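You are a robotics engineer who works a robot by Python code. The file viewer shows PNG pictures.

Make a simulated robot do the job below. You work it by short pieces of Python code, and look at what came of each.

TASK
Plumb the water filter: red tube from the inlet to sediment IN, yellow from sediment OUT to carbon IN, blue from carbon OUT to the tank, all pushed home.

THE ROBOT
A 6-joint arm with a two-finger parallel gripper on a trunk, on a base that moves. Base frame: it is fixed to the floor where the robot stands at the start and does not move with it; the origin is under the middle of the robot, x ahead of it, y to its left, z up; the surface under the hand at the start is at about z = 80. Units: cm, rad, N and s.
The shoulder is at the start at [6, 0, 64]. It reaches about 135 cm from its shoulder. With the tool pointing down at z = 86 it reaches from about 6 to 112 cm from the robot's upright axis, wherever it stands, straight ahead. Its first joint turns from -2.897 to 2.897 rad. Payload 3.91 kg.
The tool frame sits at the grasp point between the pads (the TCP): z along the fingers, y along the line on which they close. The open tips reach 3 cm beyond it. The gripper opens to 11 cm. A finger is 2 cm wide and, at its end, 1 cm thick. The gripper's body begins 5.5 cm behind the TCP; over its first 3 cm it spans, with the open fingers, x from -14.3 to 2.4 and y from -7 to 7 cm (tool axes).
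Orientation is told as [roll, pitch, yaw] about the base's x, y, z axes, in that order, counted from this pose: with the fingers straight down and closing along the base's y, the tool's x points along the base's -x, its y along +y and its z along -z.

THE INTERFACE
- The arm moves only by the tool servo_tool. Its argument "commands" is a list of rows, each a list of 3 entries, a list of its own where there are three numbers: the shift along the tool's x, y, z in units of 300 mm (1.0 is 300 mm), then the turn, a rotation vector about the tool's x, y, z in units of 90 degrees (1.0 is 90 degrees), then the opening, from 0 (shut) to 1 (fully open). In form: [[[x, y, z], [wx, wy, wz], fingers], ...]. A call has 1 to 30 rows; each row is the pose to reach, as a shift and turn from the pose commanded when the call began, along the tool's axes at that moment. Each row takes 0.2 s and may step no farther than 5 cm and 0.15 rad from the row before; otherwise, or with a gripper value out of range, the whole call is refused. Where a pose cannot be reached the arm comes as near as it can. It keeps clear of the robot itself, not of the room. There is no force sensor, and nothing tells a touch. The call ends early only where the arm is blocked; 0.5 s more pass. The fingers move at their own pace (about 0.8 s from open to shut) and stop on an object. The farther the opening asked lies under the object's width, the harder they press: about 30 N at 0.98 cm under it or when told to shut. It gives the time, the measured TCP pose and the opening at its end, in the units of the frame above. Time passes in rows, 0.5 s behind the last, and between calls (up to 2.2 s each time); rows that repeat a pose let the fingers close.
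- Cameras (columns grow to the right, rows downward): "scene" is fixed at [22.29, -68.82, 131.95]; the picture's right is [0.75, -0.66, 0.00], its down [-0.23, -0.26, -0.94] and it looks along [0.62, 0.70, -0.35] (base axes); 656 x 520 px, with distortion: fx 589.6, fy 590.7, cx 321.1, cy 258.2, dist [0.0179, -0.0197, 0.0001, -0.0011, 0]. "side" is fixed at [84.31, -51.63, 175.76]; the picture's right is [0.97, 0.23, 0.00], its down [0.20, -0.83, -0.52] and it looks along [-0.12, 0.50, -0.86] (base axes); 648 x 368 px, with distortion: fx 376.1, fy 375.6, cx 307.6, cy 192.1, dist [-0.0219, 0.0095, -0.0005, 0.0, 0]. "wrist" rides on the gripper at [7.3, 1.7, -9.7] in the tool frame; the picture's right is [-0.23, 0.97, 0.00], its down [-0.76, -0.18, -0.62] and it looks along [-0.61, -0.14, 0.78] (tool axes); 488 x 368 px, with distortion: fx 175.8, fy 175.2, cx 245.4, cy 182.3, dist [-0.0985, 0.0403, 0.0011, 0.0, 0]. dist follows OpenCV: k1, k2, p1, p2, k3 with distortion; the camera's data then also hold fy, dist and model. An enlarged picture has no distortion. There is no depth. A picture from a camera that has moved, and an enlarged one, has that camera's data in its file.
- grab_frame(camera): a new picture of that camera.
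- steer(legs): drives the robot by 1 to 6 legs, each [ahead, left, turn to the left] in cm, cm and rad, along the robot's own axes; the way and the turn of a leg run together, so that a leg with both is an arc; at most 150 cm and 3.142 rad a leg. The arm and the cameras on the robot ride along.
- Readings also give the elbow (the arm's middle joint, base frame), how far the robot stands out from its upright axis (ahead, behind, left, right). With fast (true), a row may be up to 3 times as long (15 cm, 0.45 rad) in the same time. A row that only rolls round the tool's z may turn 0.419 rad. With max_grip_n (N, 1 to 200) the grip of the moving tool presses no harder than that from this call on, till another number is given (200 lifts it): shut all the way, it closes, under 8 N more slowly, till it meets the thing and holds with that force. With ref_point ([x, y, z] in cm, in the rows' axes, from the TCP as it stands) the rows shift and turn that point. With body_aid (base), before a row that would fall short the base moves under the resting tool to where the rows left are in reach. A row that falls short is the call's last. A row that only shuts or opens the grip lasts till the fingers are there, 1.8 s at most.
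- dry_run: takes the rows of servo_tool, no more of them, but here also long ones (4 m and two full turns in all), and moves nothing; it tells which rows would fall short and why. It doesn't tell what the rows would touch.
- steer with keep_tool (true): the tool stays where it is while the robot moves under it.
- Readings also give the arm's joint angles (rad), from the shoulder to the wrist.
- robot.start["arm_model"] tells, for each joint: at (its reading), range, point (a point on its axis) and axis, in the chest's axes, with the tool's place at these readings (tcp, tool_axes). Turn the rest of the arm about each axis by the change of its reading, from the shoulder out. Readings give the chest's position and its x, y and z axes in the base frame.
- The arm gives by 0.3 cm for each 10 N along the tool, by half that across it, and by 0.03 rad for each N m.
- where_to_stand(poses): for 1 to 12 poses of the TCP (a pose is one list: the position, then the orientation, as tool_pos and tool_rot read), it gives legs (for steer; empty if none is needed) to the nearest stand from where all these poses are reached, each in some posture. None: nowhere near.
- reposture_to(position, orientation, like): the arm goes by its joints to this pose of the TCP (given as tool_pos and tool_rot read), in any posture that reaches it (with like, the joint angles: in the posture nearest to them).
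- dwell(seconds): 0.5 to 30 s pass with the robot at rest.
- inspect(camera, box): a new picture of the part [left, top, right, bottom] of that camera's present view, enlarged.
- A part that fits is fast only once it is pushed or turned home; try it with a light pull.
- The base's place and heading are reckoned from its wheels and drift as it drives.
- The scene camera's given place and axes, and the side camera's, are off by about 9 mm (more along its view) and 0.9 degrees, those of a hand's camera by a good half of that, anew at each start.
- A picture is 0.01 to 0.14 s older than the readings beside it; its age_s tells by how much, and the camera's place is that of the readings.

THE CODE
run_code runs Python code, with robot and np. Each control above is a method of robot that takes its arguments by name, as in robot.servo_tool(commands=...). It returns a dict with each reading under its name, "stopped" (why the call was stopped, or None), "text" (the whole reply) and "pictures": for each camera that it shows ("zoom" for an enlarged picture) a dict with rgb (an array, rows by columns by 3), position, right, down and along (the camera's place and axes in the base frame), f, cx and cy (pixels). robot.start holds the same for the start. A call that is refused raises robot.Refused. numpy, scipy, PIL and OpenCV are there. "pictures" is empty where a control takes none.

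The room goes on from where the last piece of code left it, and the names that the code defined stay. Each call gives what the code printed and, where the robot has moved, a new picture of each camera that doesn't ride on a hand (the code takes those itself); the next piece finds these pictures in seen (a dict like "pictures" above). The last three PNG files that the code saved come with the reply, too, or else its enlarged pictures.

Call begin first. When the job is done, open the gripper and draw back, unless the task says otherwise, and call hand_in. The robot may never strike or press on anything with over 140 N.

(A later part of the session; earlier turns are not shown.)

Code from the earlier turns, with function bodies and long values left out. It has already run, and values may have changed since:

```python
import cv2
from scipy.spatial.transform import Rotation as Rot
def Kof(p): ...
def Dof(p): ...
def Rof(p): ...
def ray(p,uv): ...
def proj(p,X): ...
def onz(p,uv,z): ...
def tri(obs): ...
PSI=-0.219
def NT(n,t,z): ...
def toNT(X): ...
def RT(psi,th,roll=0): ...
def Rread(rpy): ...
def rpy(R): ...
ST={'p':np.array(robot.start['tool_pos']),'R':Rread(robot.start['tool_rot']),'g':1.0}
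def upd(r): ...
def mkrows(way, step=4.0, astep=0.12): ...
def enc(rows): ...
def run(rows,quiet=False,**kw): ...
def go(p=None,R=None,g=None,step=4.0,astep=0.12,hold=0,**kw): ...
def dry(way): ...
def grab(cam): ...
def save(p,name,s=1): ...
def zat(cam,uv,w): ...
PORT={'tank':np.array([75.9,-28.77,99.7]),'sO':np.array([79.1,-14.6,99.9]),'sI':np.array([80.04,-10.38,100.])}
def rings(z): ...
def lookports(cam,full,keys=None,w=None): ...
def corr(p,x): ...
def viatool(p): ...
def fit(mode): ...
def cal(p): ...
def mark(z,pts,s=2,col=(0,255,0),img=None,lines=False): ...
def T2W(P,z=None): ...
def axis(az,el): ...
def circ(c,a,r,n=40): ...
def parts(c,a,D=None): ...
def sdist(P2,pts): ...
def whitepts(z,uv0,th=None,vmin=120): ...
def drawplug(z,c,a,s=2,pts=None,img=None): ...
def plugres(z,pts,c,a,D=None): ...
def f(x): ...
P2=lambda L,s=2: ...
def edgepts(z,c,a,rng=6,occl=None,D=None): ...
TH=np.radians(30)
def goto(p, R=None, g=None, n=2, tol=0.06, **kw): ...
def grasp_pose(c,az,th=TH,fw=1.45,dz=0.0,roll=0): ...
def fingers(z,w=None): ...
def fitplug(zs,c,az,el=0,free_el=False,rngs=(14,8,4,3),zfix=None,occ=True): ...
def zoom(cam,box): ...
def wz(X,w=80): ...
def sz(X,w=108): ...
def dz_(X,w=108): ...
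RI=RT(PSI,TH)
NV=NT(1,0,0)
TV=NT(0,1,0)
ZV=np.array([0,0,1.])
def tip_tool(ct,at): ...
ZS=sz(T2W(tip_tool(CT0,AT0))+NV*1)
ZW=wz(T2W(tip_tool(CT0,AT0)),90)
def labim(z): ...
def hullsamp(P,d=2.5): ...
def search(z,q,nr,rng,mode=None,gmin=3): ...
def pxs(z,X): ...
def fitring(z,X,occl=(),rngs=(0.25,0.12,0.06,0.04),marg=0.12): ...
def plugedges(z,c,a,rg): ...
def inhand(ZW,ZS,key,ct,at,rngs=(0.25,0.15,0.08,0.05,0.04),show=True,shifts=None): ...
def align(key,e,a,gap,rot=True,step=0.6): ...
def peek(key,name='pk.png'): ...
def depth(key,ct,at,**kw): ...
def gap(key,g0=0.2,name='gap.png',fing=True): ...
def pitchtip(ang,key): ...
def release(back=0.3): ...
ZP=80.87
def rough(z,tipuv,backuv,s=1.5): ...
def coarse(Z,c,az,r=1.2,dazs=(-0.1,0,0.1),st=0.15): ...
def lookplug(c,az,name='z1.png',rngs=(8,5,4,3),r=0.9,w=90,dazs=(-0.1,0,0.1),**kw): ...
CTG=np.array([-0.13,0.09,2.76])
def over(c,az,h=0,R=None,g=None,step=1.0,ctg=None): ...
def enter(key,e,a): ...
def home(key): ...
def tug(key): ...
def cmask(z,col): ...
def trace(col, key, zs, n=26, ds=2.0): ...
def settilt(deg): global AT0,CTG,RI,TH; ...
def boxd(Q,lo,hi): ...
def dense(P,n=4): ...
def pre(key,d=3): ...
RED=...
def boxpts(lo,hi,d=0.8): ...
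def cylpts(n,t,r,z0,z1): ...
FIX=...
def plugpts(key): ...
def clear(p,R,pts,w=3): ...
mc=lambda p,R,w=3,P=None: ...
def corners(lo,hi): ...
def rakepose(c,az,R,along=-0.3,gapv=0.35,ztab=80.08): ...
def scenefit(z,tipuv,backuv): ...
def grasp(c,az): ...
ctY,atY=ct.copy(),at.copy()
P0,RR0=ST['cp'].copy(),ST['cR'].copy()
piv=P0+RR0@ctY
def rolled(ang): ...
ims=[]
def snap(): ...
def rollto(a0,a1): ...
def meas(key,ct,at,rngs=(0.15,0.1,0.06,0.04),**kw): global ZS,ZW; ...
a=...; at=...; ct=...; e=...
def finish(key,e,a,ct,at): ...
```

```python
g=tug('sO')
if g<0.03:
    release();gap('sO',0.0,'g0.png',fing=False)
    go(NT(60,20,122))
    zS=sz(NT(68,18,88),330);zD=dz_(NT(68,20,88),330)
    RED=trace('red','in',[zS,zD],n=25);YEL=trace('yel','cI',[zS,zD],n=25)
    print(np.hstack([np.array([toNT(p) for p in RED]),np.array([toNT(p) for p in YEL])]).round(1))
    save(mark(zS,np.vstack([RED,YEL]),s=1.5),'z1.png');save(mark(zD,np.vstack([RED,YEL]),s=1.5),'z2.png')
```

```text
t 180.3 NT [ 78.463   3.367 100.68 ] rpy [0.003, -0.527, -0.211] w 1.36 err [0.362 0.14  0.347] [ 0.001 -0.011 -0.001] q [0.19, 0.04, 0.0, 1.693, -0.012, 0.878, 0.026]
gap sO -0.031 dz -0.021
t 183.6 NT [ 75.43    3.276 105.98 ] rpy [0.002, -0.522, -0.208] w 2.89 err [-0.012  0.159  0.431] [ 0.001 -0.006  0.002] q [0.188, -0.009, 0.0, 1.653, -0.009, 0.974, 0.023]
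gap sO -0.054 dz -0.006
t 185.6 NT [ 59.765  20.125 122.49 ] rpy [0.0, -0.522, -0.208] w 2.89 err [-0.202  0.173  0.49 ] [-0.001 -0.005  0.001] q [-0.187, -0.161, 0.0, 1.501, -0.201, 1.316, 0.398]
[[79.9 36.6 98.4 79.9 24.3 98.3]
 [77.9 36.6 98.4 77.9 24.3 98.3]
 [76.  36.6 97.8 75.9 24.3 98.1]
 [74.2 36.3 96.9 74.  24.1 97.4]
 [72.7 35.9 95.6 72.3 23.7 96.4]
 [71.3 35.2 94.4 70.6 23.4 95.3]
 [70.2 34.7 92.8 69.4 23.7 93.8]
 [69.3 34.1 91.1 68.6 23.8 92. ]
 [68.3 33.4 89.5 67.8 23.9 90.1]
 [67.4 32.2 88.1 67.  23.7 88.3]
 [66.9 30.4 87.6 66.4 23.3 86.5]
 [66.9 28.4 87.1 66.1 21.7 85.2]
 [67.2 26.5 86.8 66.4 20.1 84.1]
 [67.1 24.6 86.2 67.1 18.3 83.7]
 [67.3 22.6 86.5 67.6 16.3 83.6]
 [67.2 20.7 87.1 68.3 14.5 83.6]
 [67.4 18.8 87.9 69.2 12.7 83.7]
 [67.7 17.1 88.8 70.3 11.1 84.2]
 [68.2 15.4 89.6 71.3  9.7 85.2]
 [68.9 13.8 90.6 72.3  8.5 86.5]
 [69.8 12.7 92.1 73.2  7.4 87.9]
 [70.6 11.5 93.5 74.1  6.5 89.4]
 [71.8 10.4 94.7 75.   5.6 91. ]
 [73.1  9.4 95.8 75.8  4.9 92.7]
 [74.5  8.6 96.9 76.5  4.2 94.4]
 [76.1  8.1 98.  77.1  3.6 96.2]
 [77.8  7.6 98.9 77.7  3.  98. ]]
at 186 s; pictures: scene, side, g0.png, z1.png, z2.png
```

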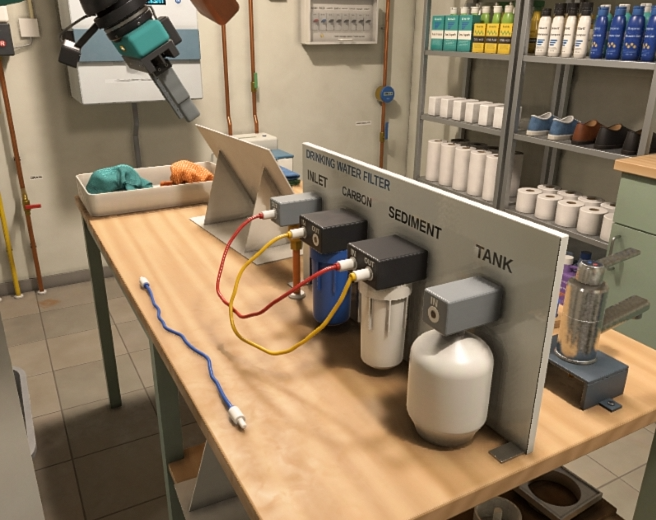

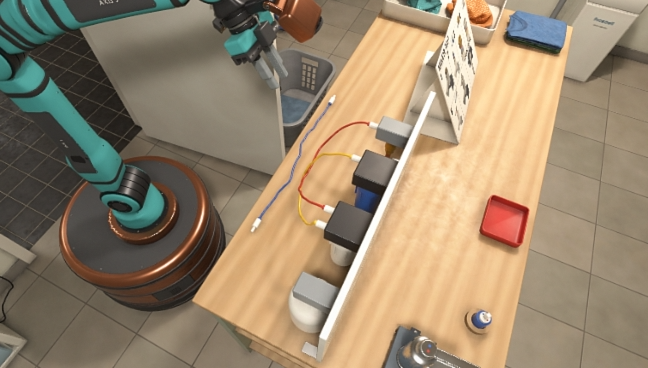

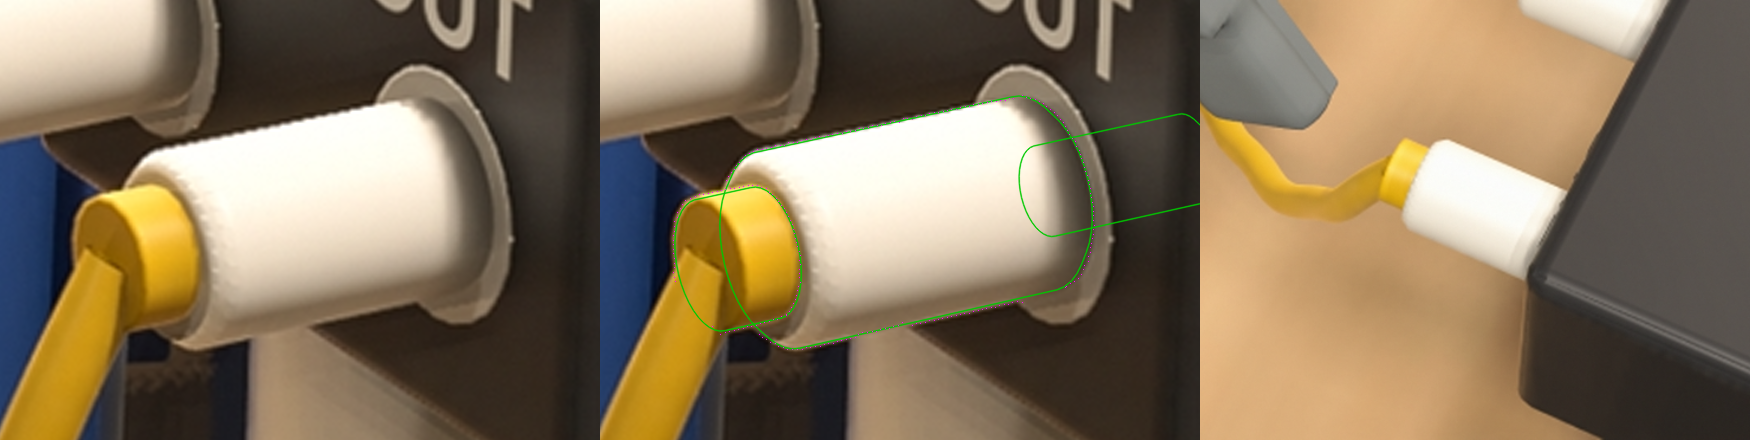

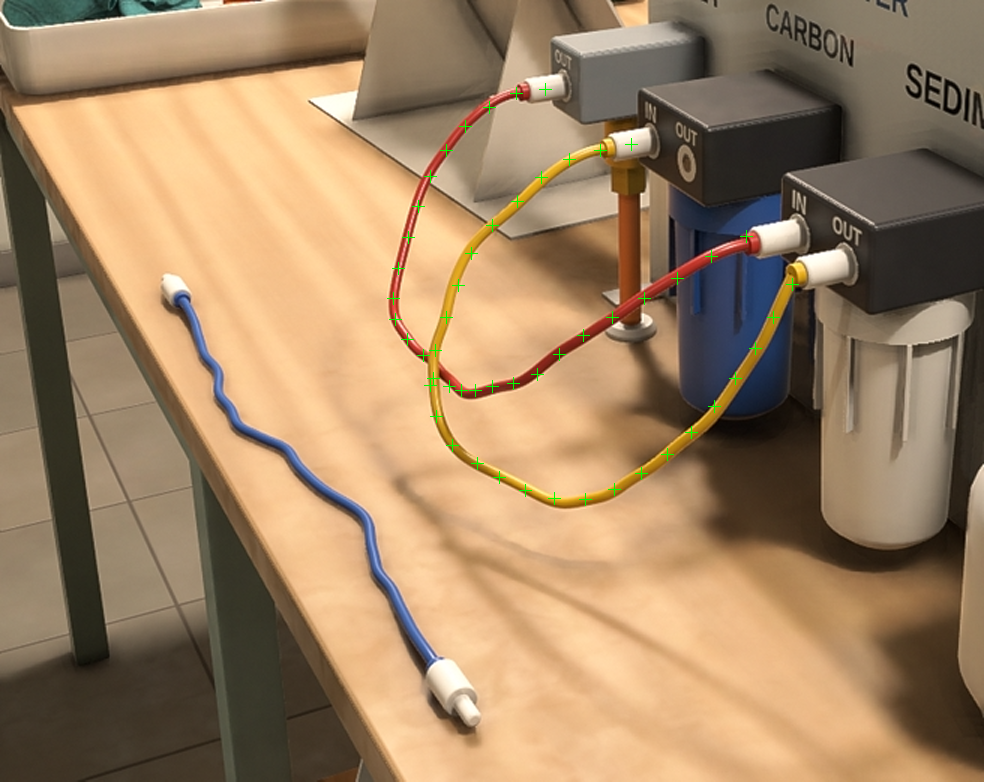

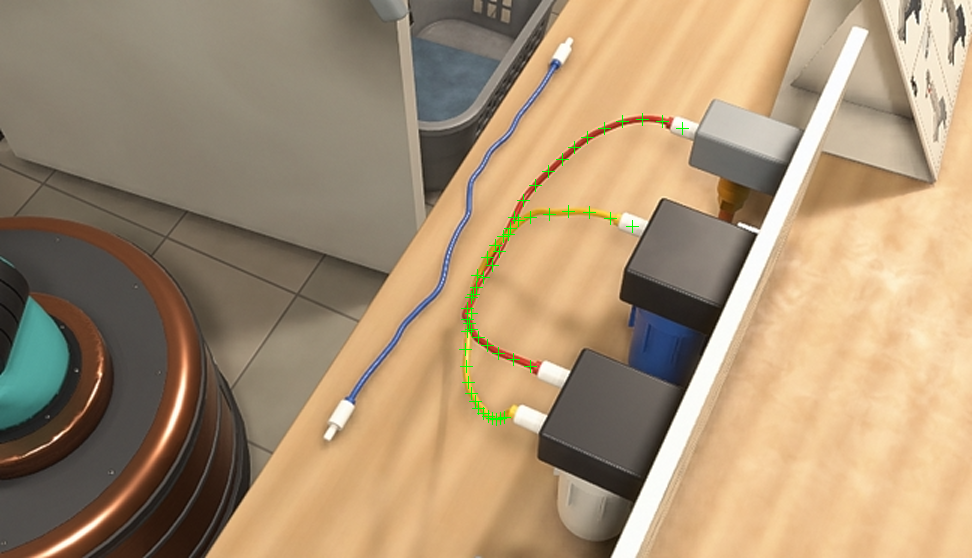

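```python
TUB=np.vstack([dense(RED),dense(YEL),plugpts('in'),plugpts('sI'),plugpts('cI'),plugpts('sO')]);ALL=np.vstack([FIX,TUB]);AL=ALL
c,az=scenefit(zS,(472,718),(435,667))
R=RT(az,TH);p=c-R@CTG
print('R now',[mc(p+ZV*h,R) for h in (0,2,4,8,12)],clear(p,R,ALL))
for n,t in [(62,0),(64,-4),(66,-7),(67,-9)]:
    R_=RT(PSI-1.35,TH);print(n,t,mc(NT(n,t,ZP)-R_@CTG,R_))
for t in (56,50,47,44,42):
    R_=RT(PSI+1.57,TH);print('L',t,[mc(NT(n,t,ZP)-R_@CTG,R_) for n in (59,60,61,62)])
```

```text
[60.133  3.696 80.88 ] -1.5642230979204752
R now [2.3, 2.7, 3.1, 4.0, 6.2] {'fing': 8.1, 'body': 2.3, 'cam': 3.9, 'brown': 7.2, 'wrist': 5.5, 'j6': 7.0}
62 0 3.9
64 -4 4.9
66 -7 4.8
67 -9 5.4
L 56 [10.1, 9.4, 8.7, 8.0]
L 50 [7.6, 6.9, 6.1, 5.3]
L 47 [5.0, 4.5, 4.0, 3.8]
L 44 [3.0, 2.2, 1.5, 0.9]
L 42 [2.1, 1.3, 0.4, 0.0]
at 186 s; pictures: 377_zoom.png
```

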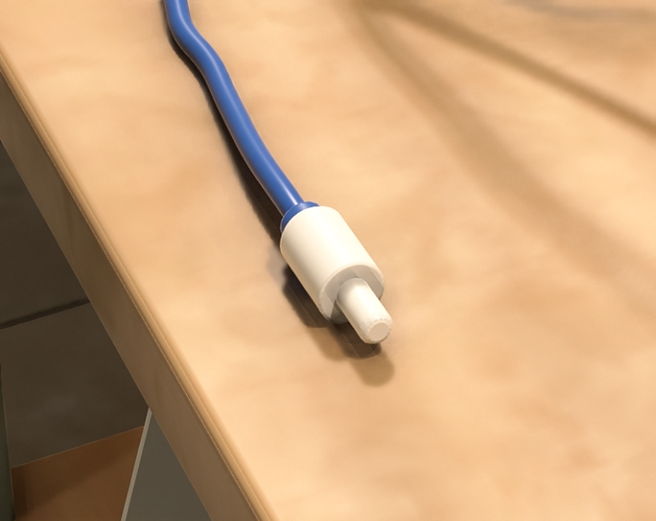

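```python
way=[(NT(58,3,110),R,0.26),(p+NT(-1,0,10),R,0.26)]
rows=mkrows(way,step=2.5,astep=0.1);print(min(mc(p_,R_) for p_,R_,g in rows))
run(rows);goto(p+ZV*3.5,R,step=1.5,n=1);c,az=lookplug(c,az)
```

```text
5.7
t 190.8 NT [58.872  5.45  93.63 ] rpy [-0.001, -0.521, -1.784] w 2.89 err [-0.105  0.268  0.402] [ 0.003  0.    -0.001] q [-0.044, -0.061, 0.0, 1.934, -0.508, 1.431, 1.943]
at [60.166  5.113 86.71 ] miss [ 0.134 -0.098 -0.018] [ 0.003  0.    -0.001] w 2.89 t 192.3
plug [60.123  3.796 80.818] az -1.5626045433966187 in tool [ 1.791 -0.045  5.766]
at 192 s; pictures: scene, side, z1.png
```

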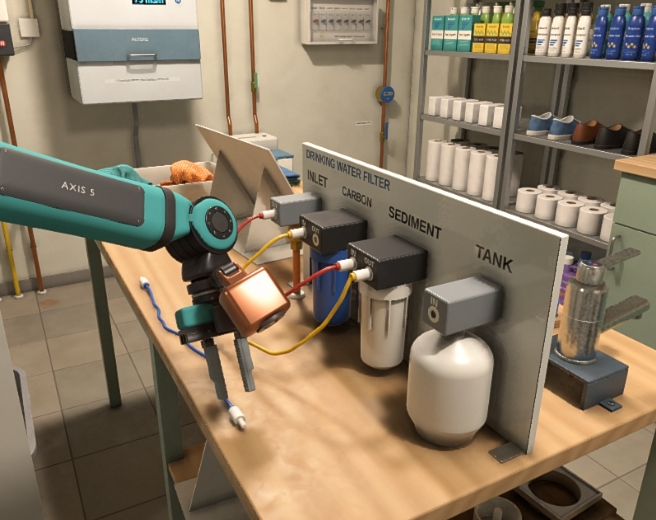

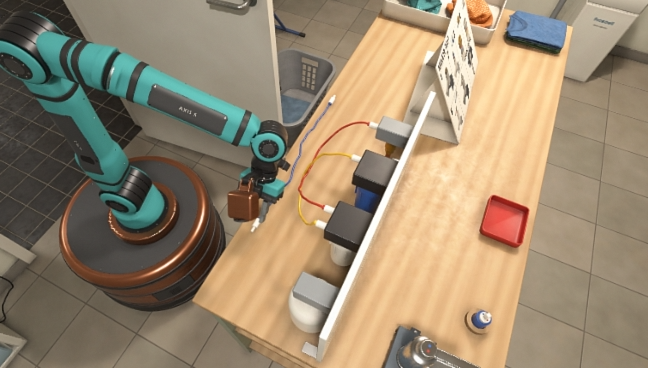

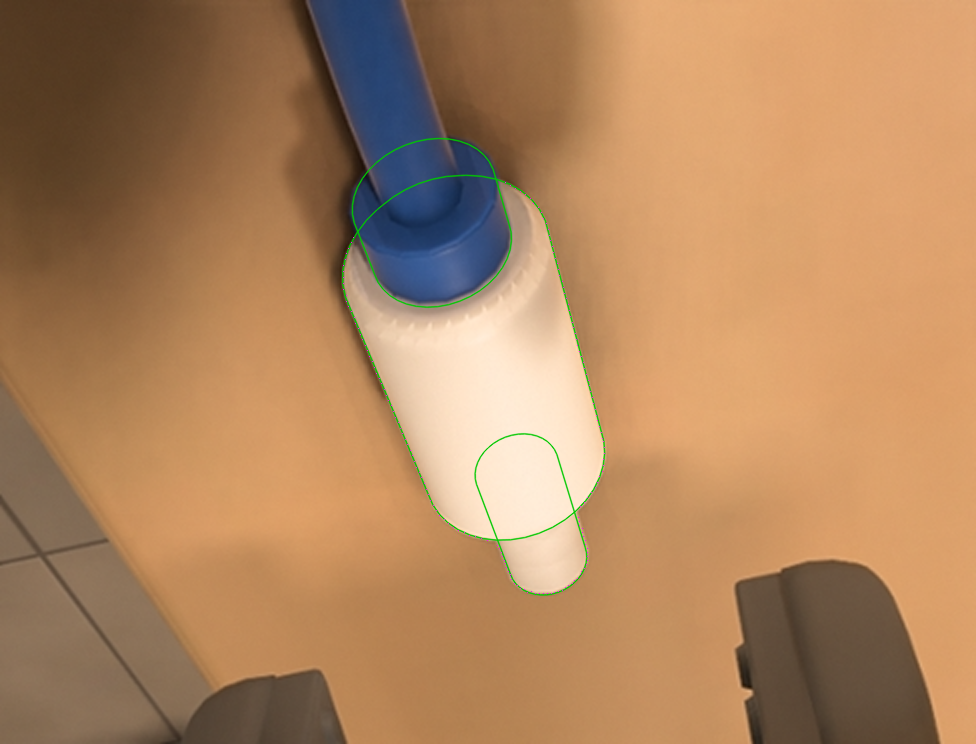

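```python
c,az=grasp(c,az)
off=ST['cp']-c;R1=ST['cR'].copy()
def placed(n,t,dz,dyaw):
    dR=Rot.from_euler('z',dyaw).as_matrix();return (NT(n,t,c[2]+dz)+dR@off,dR@R1,0)
way=[placed(60.1,3.5,0.8,0),placed(62.5,-1,0.8,0.15),placed(67,-6,0.8,0.35),placed(67,-6,0.08,0.35)]
rows=mkrows(way,step=0.8,astep=0.05);print(min(mc(p_,R_) for p_,R_,g in rows))
run(rows);go(g=0.26,hold=2,quiet=True)
go(ST['cp']+ZV*4,step=1.5,quiet=True);go(ST['cp']+NT(-4,0,22),step=3)
go(NT(56,30,118),RT(PSI,TH))
zS=sz(NT(64,22,84),330);zD=dz_(NT(64,22,84),330);save(zS,'z1.png',1.5);save(zD,'z2.png',1.5)
```

```text
t 193.3 NT [59.945  5.279 84.68 ] rpy [0.005, -0.528, -1.78] w 2.89 err [-0.076  0.129  0.398] [ 0.    -0.003  0.002] q [-0.042, -0.002, 0.0, 2.042, -0.536, 1.279, 2.025]
t 194.1 NT [59.981  5.349 83.51 ] rpy [-0.006, -0.521, -1.783] w 2.89 err [-0.107  0.174  0.442] [ 0.004  0.002 -0.003] q [-0.038, 0.01, 0.0, 2.051, -0.529, 1.269, 2.035]
plug [60.032  3.716 80.839] az -1.5633253069214634 in tool [-0.087  0.059  3.129]
t 194.7 NT [59.967  5.274 83.12 ] rpy [0.005, -0.528, -1.779] w 2.89 err [-0.062  0.207  0.375] [-0.001 -0.001  0.003] q [-0.04, 0.01, 0.0, 2.059, -0.539, 1.255, 2.037]
t 195.8 NT [59.998  5.271 83.1  ] rpy [0.004, -0.528, -1.779] w 1.37 err [-0.032  0.197  0.355] [-0.001 -0.001  0.003] q [-0.04, 0.01, 0.0, 2.059, -0.539, 1.255, 2.037]
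2.3
t 200.1 NT [66.49  -4.472 83.14 ] rpy [0.005, -0.529, -1.435] w 1.37 err [-0.028  0.24   0.315] [-0.002 -0.002 -0.003] q [0.15, 0.03, 0.0, 2.037, -0.613, 0.997, 1.604]
t 204.3 NT [ 62.447  -4.583 109.18 ] rpy [0.005, -0.529, -1.435] w 2.85 err [-0.093  0.141  0.355] [-0.002 -0.002 -0.003] q [0.148, -0.113, 0.0, 1.702, -0.511, 1.405, 1.333]
t 207.8 NT [ 55.752  30.009 118.28 ] rpy [-0.002, -0.528, -0.215] w 2.85 err [-0.24   0.063  0.28 ] [-0.003 -0.004  0.003] q [-0.41, -0.159, 0.0, 1.576, -0.314, 1.295, 0.646]
at 208 s; pictures: scene, side, gr.png, z1.png, z2.png
```

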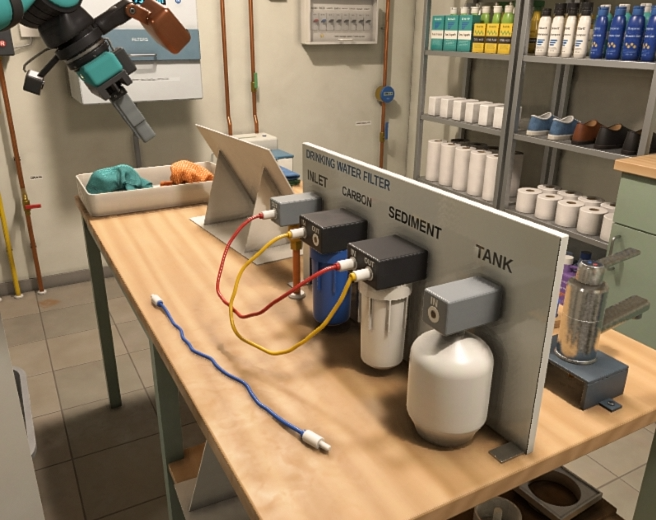

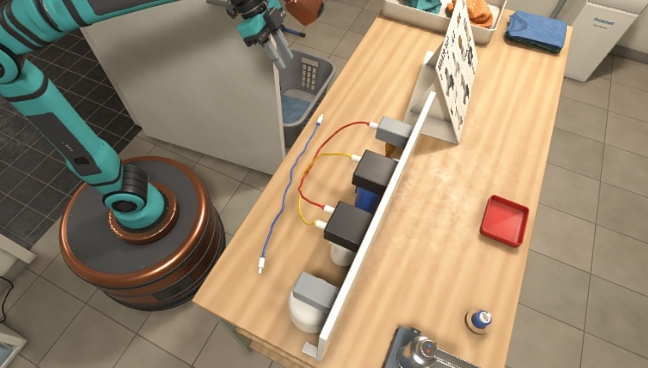

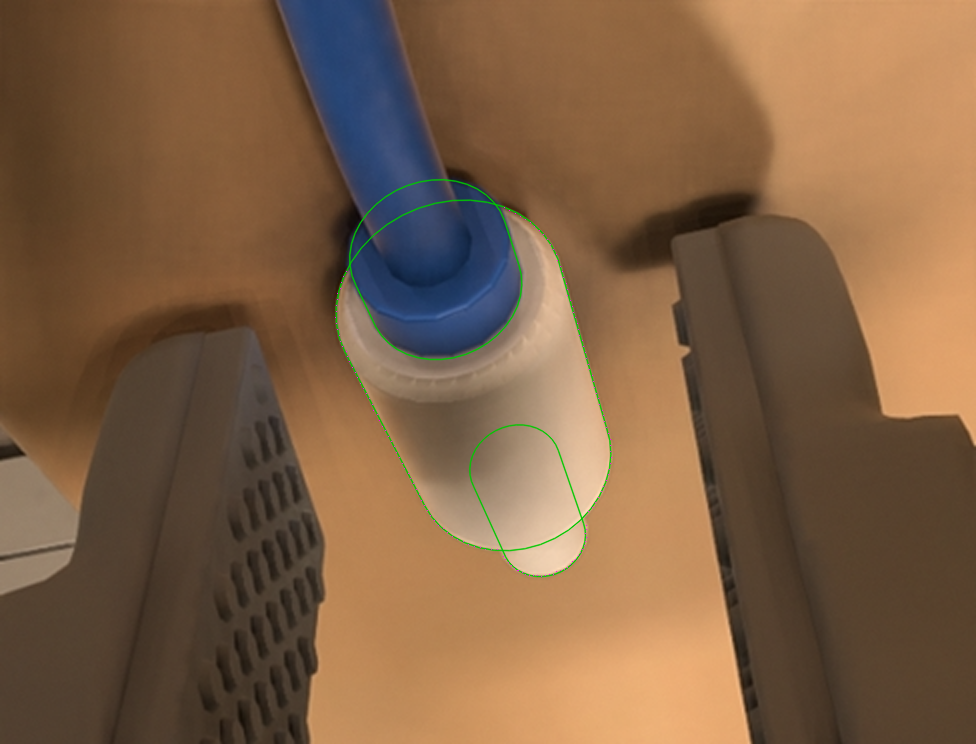

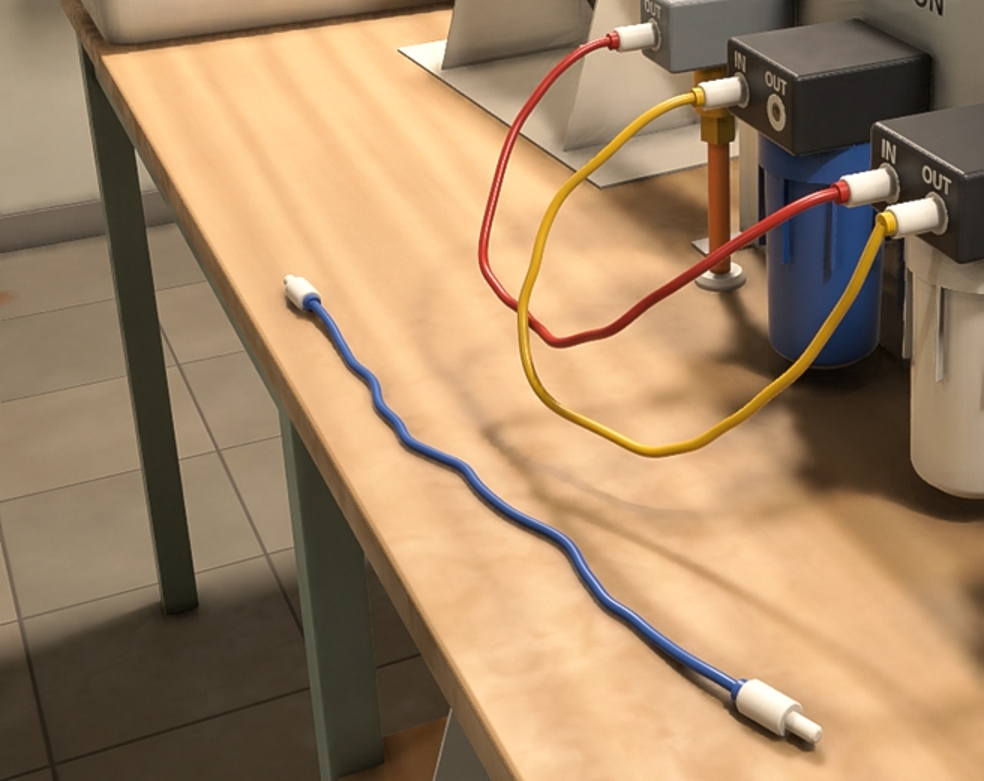

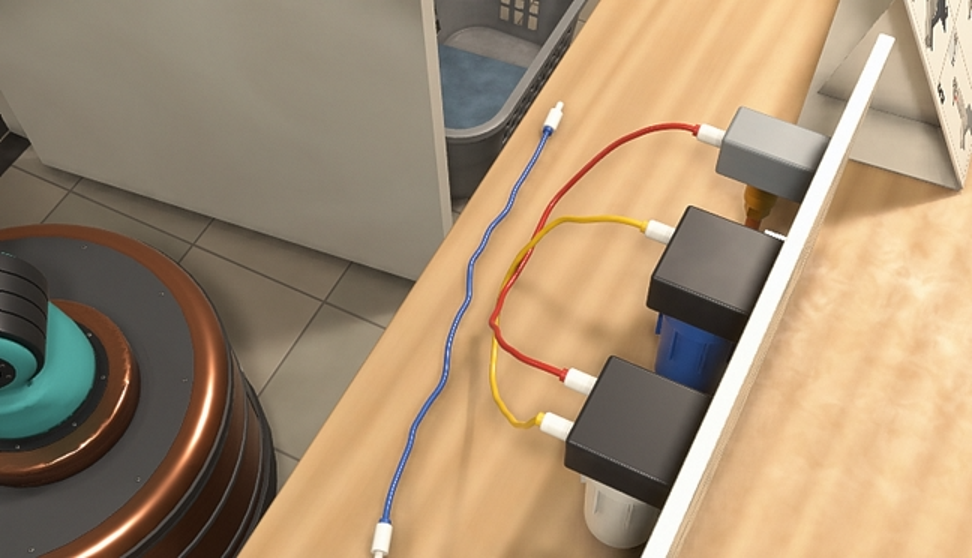

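```python
c,az=rough(zS,(289,280),(313,303));print(toNT(c),az-PSI)
zs=sz(c);x,vs=fitplug([zs],c,az,zfix=81.05);c,az=x[:3]-[0,0,0.18],x[3];print(toNT(c),az-PSI)
R=RT(az,TH);p=c-R@CTG
print([mc(p+ZV*h,R) for h in (0,2,4,8,12)],clear(p,R,ALL))
way=[(NT(58,46,110),R,0.26),(p+NT(0,1,10),R,0.26)]
rows=mkrows(way,step=2.5,astep=0.1);m=min(mc(p_,R_) for p_,R_,g in rows);print(m)
if m>2 and mc(p,R)>1.5:
    run(rows);goto(p+ZV*3.5,R,step=1.5,n=1);c,az=lookplug(c,az,r=1.2)
```

```text
[59.536 46.254 80.87 ] 1.6837102448305852
[59.369 45.963 80.87 ] 1.6699706145529145
[4.1, 4.2, 4.7, 6.1, 7.7] {'fing': 9.6, 'body': 4.1, 'cam': 5.5, 'brown': 9.2, 'wrist': 6.2, 'j6': 6.1}
7.5
t 213.1 NT [59.521 45.57  93.48 ] rpy [0.001, -0.523, 1.445] w 2.85 err [-0.062  0.123  0.262] [-0.     0.001 -0.005] q [-0.339, 0.094, 0.0, 1.761, 0.529, 1.094, -1.311]
at [59.627 44.497 86.82 ] miss [0.018 0.034 0.102] [-0.     0.004  0.004] w 2.85 t 214.6
plug [59.354 46.049 80.834] az 1.6681178893943553 in tool [1.628 0.091 5.972]
at 215 s; pictures: scene, side, z1.png
```

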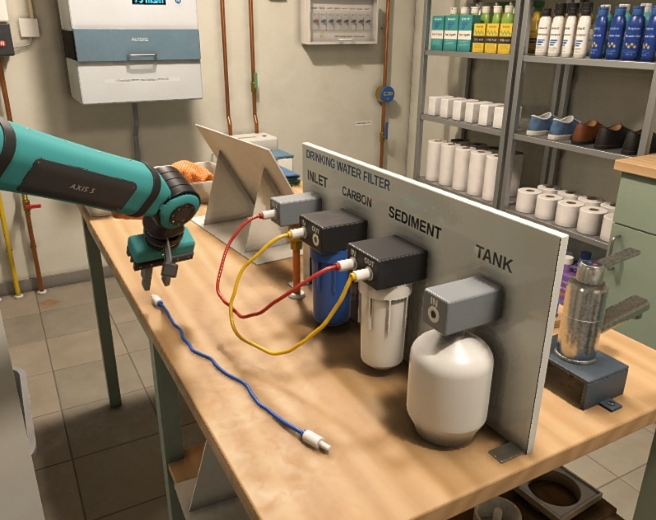

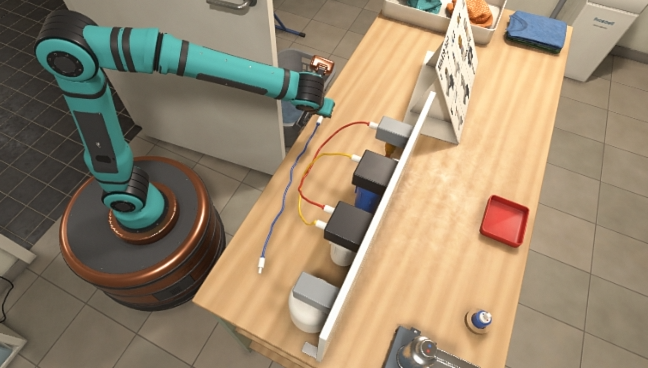

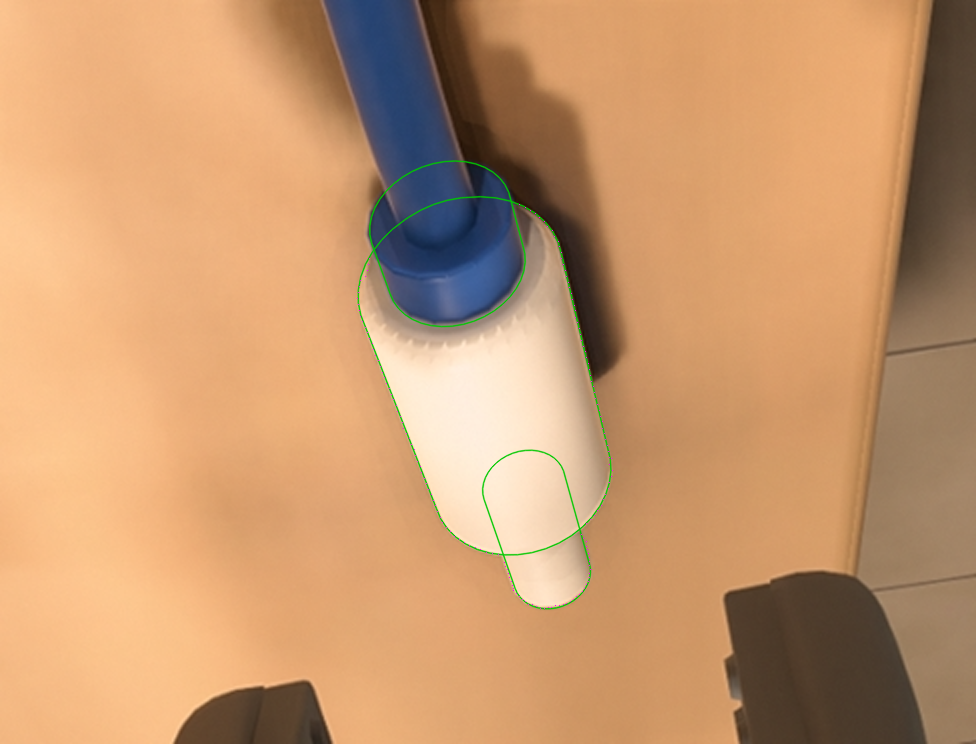

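```python
c,az=grasp(c,az)
way=[(NT(59.3,43.5,87),ST['cR'],0),(NT(58.5,38,98),RT(PSI+1.45,TH),0),(NT(62,30,105),RT(PSI+0.9,TH),0),(NT(67,22,105),RT(PSI+0.3,TH),0),(NT(70.5,19.9,102),RT(PSI,TH),0)]
rows=mkrows(way,step=1.2,astep=0.06);m=min(mc(p_,R_,1.4) for p_,R_,g in rows);print(m)
assert m>1.0
run(rows)
goto(pre('cO'),RI,step=1.0,astep=0.06,n=1)
e,a,ct,at,sh=meas('cO',np.array([-0.2,0.085,2.85]),np.array([-0.872,0,0.489]))
```

```text
t 215.5 NT [59.51  44.563 84.65 ] rpy [-0.008, -0.523, 1.452] w 2.85 err [-0.114  0.183  0.332] [-0.002 -0.002 -0.003] q [-0.325, 0.127, 0.0, 1.89, 0.581, 0.956, -1.428]
t 216.4 NT [59.648 44.543 83.51 ] rpy [0.001, -0.526, 1.446] w 2.85 err [-0.06   0.164  0.361] [ 0.    -0.002 -0.005] q [-0.323, 0.136, 0.0, 1.902, 0.595, 0.946, -1.443]
plug [59.378 46.188 80.788] az 1.6681616132793649 in tool [-0.072  0.11   3.189]
t 216.9 NT [59.713 44.619 83.17 ] rpy [0.004, -0.526, 1.457] w 2.85 err [0.02  0.076 0.394] [0.003 0.001 0.005] q [-0.325, 0.141, 0.0, 1.904, 0.597, 0.946, -1.452]
t 218.1 NT [59.722 44.621 83.14 ] rpy [0.006, -0.526, 1.457] w 1.39 err [0.03  0.076 0.364] [0.003 0.003 0.006] q [-0.325, 0.141, 0.0, 1.902, 0.595, 0.946, -1.452]
3.2
t 227.6 NT [ 70.277  19.893 102.37 ] rpy [0.001, -0.527, -0.219] w 1.4 err [-0.219  0.042  0.37 ] [ 0.    -0.004  0.001] q [-0.112, -0.044, 0.0, 1.754, -0.204, 0.932, 0.412]
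at [ 73.794  20.061 100.77 ] miss [-0.005  0.252  0.098] [-0.001 -0.002  0.   ] w 1.4 t 229.5
shifts [array([0.028, 0.048, 0.06 ]), array([-0.015,  0.006, -0.006])] 
tip-port [-2.852  0.165  0.043] az -0.007 el 0.015 ct [-0.27   0.073  2.916] at [-0.872 -0.008  0.489]
at 229 s; pictures: scene, side, gr.png, fit.png
```

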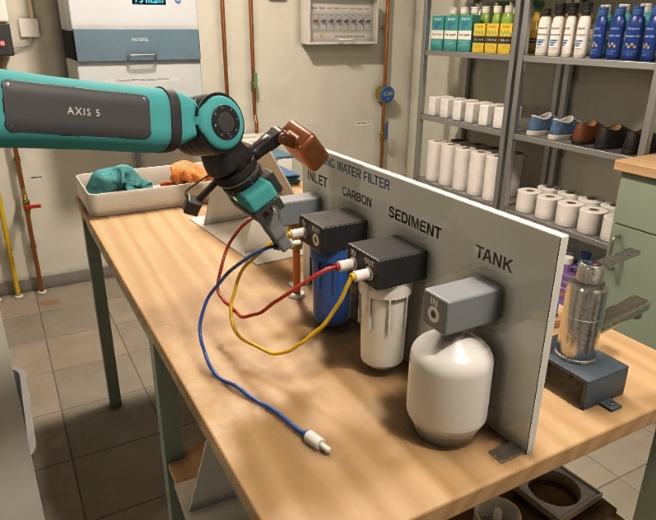

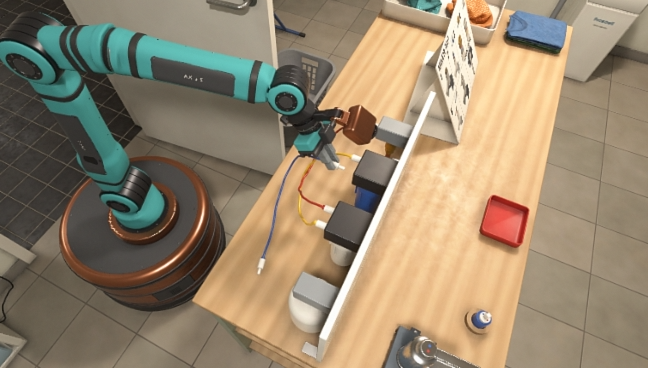

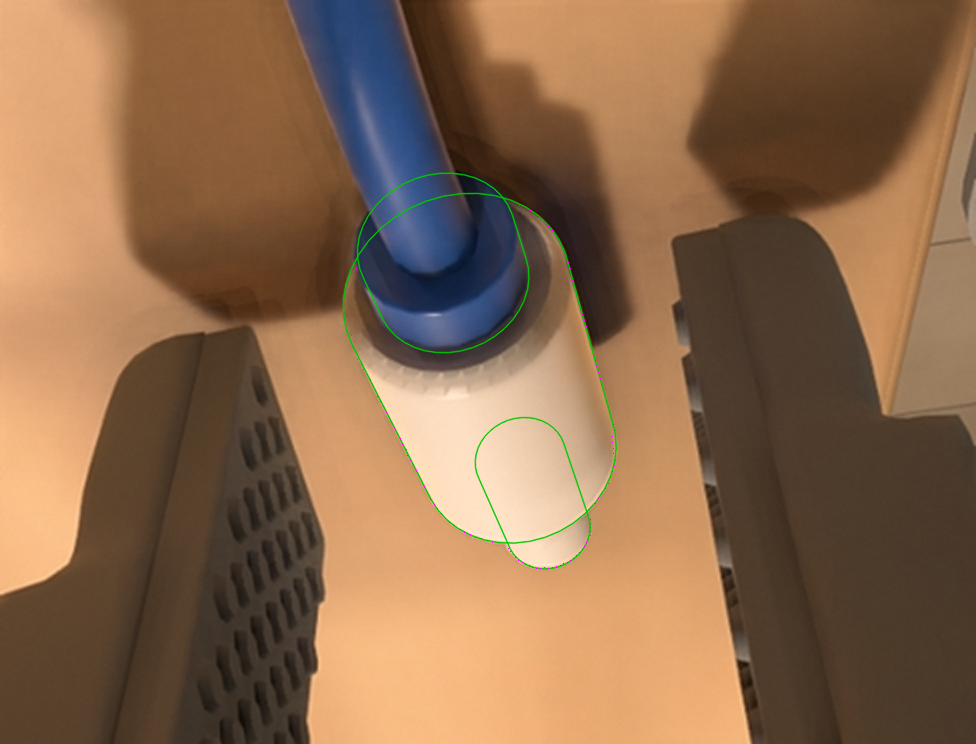

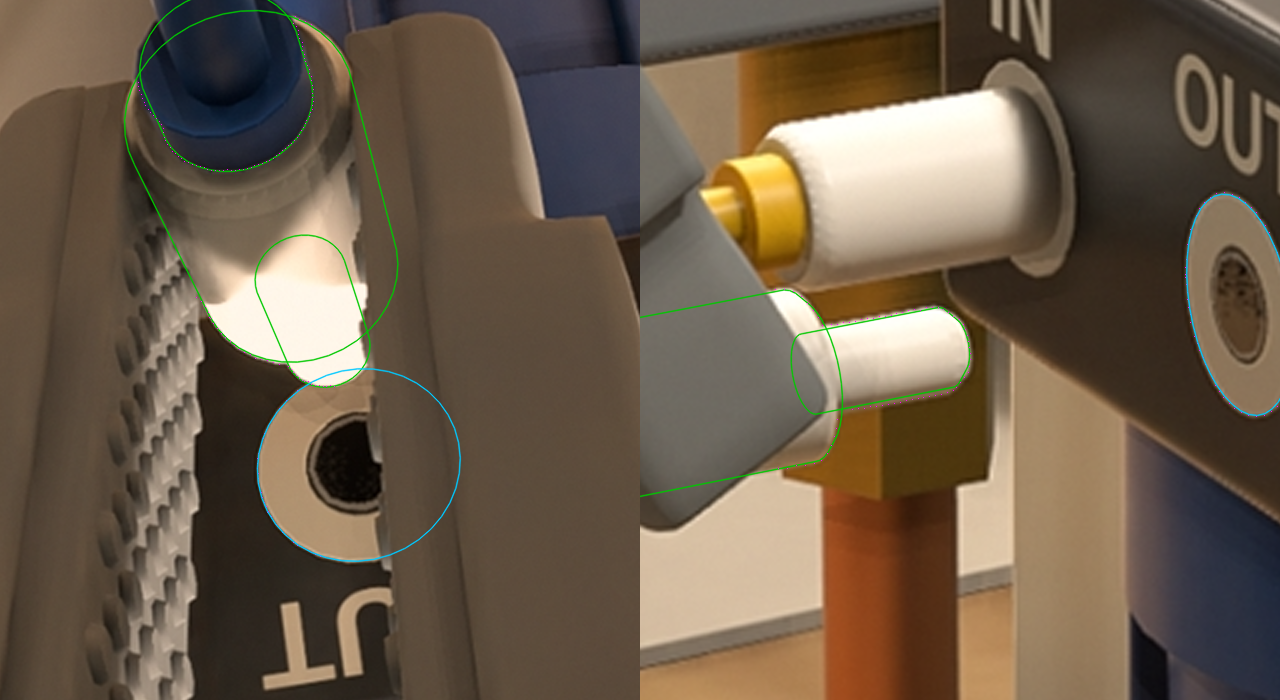

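```python
ct0=ct.copy()
align('cO',e,a,0.7);e,a,ct,at,sh=meas('cO',ct,at)
assert np.linalg.norm(ct-ct0)<0.15
finish('cO',e,a,ct,at)
```

```text
t 230.7 NT [ 76.085  19.803 100.72 ] rpy [-0.004, -0.51, -0.207] w 1.4 err [-0.083  0.206  0.393] [-0.004 -0.004  0.003] q [-0.079, 0.054, 0.0, 1.676, -0.178, 0.925, 0.36]
shifts [array([0.022, 0.011, 0.046]), array([-0.011,  0.004, -0.006])] 
tip-port [-0.69  -0.001 -0.012] az 0.005 el -0.002 ct [-0.214  0.085  2.818] at [-0.872 -0.005  0.49 ]
t 232.1 NT [ 77.241  19.671 100.79 ] rpy [-0.002, -0.508, -0.206] w 1.4 err [-0.243  0.105  0.451] [-0.002 -0.003  0.005] q [-0.072, 0.073, 0.0, 1.653, -0.171, 0.93, 0.349]
gap cO 1.156 dz 0.036
t 234.4 NT [ 78.332  19.739 100.72 ] rpy [-0.002, -0.5, -0.211] w 1.39 err [-0.603  0.256  0.395] [0.003 0.017 0.   ] q [-0.066, 0.096, 0.0, 1.625, -0.168, 0.941, 0.346]
gap cO -0.015 dz 0.047
t 235.1 NT [ 78.352  19.744 100.74 ] rpy [-0.004, -0.495, -0.213] w 1.39 err [-0.827  0.31   0.415] [ 0.002  0.022 -0.003] q [-0.066, 0.099, 0.0, 1.62, -0.166, 0.948, 0.344]
gap cO -0.016 dz 0.051
at 235 s; pictures: scene, side, fit.png, g0.png, g1.png
```

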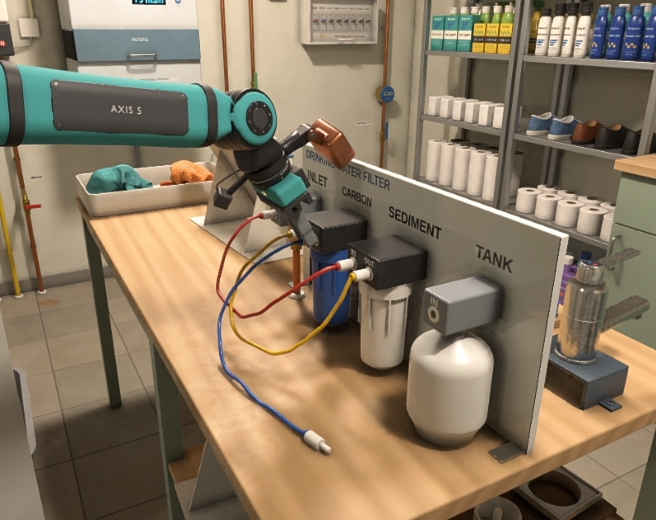

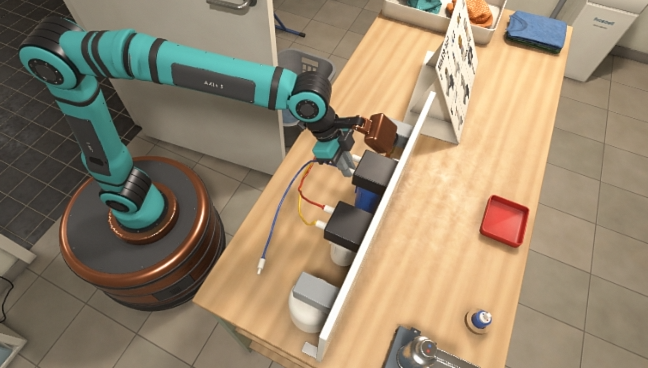

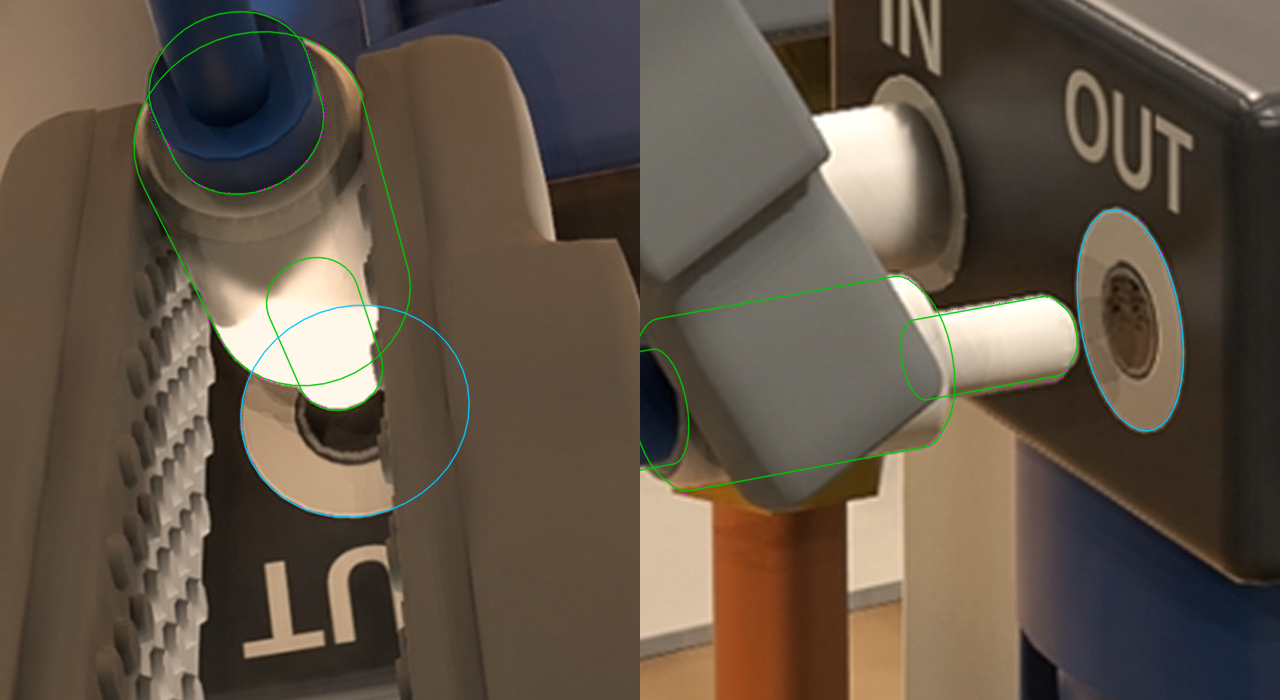

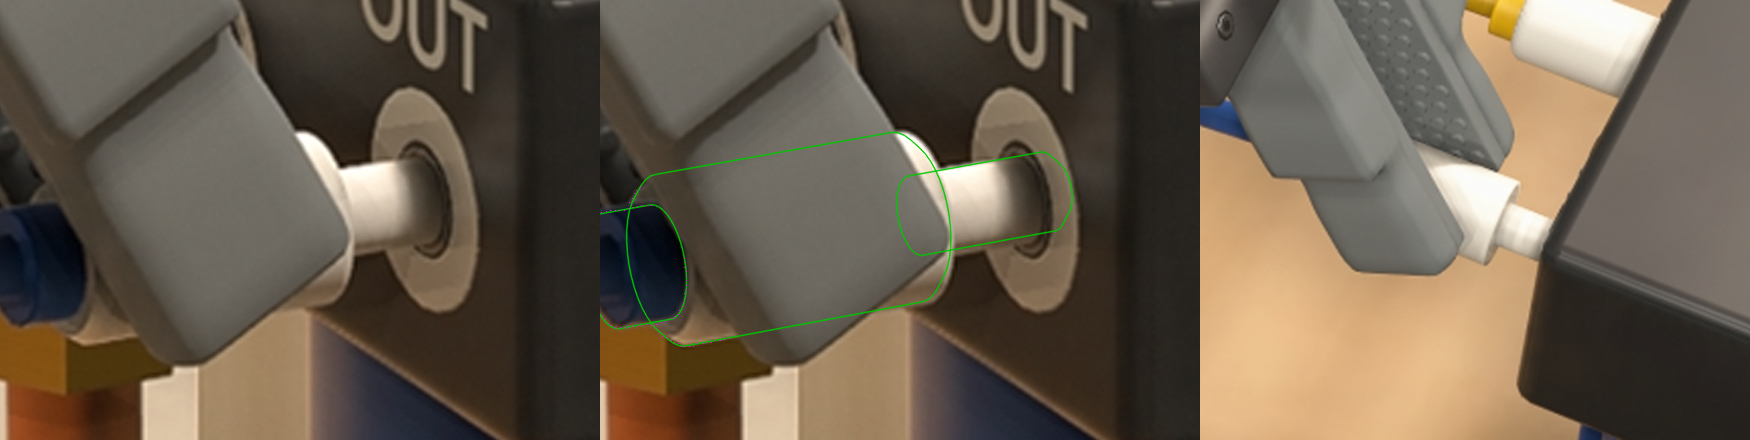

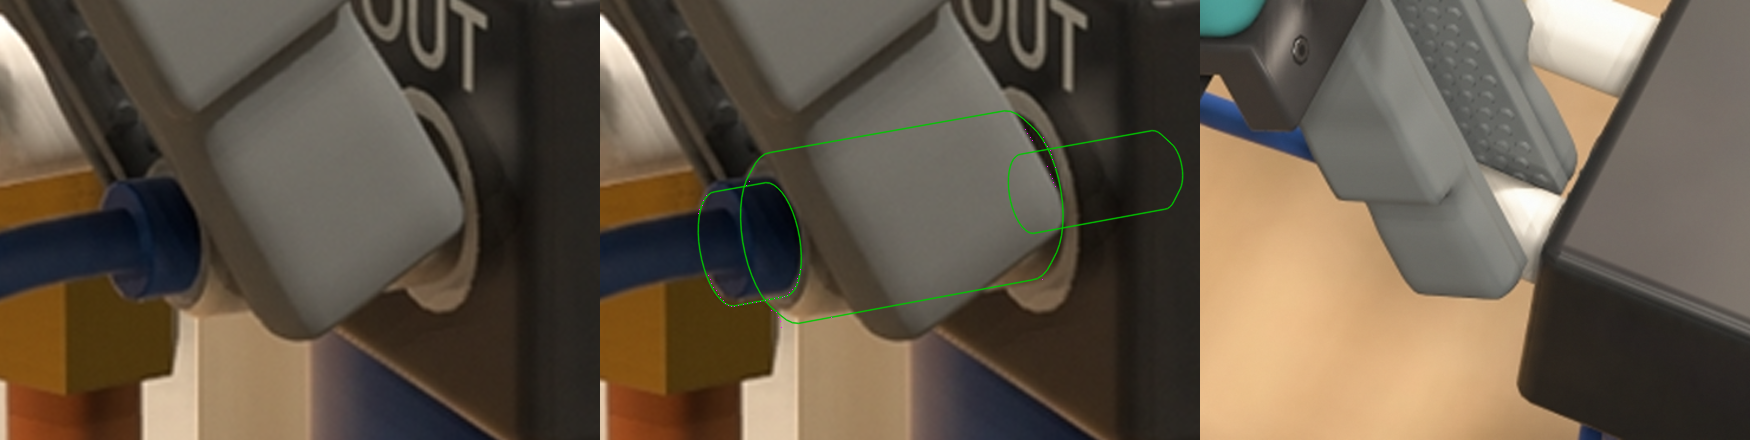

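```python
g=tug('cO')
if g<0.03:
    release();gap('cO',0.0,'g0.png',fing=False)
    go(NT(60,20,122))
    zS=sz(NT(68,8,88),330);zD=dz_(NT(68,14,88),330)
    RED=trace('red','in',[zS,zD],n=25);YEL=trace('yel','cI',[zS,zD],n=25);BLU=trace('blu','cO',[zS,zD],n=24)
    print(np.array([toNT(p) for p in BLU]).round(1))
    save(mark(zS,np.vstack([RED,YEL,BLU]),s=1.5),'z1.png')
```

```text
t 236.9 NT [ 78.298  19.711 100.67 ] rpy [0.001, -0.515, -0.208] w 1.39 err [0.163 0.057 0.34 ] [-0.    -0.01   0.005] q [-0.068, 0.086, 0.0, 1.637, -0.166, 0.922, 0.342]
gap cO -0.02 dz 0.018
t 239.9 NT [ 75.463  19.654 105.92 ] rpy [0.0, -0.512, -0.217] w 2.86 err [-0.072  0.066  0.339] [-0.001 -0.007 -0.005] q [-0.08, 0.04, 0.0, 1.597, -0.169, 1.016, 0.349]
gap cO -0.039 dz 0.023
t 241.7 NT [ 59.846  20.133 122.46 ] rpy [0.0, -0.512, -0.217] w 2.86 err [-0.122  0.163  0.46 ] [-0.001 -0.007 -0.005] q [-0.183, -0.157, 0.0, 1.496, -0.197, 1.328, 0.401]
[[79.8 19.9 98.3]
 [77.8 19.9 98.3]
 [75.9 20.1 98.1]
 [74.1 20.5 97.3]
 [72.4 21.1 96.3]
 [71.  21.8 95.2]
 [69.6 22.3 93.8]
 [68.5 22.9 92.2]
 [67.4 23.4 90.7]
 [66.5 23.9 88.9]
 [65.7 24.3 87.2]
 [64.9 24.5 85.3]
 [64.2 23.8 83.6]
 [63.7 22.  83.1]
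 [63.2 20.1 82.4]
 [62.9 18.4 81.5]
 [62.6 16.6 80.7]
 [62.7 14.6 80.4]
 [63.1 12.7 80.8]
 [63.4 10.7 80.8]
 [63.6  8.7 80.5]
 [64.   6.8 80.3]
 [64.5  4.9 80.3]
 [65.   2.9 80.3]
 [65.4  0.9 80.3]
 [65.8 -1.  80.3]]
at 242 s; pictures: scene, side, g2.png, g0.png, z1.png
```

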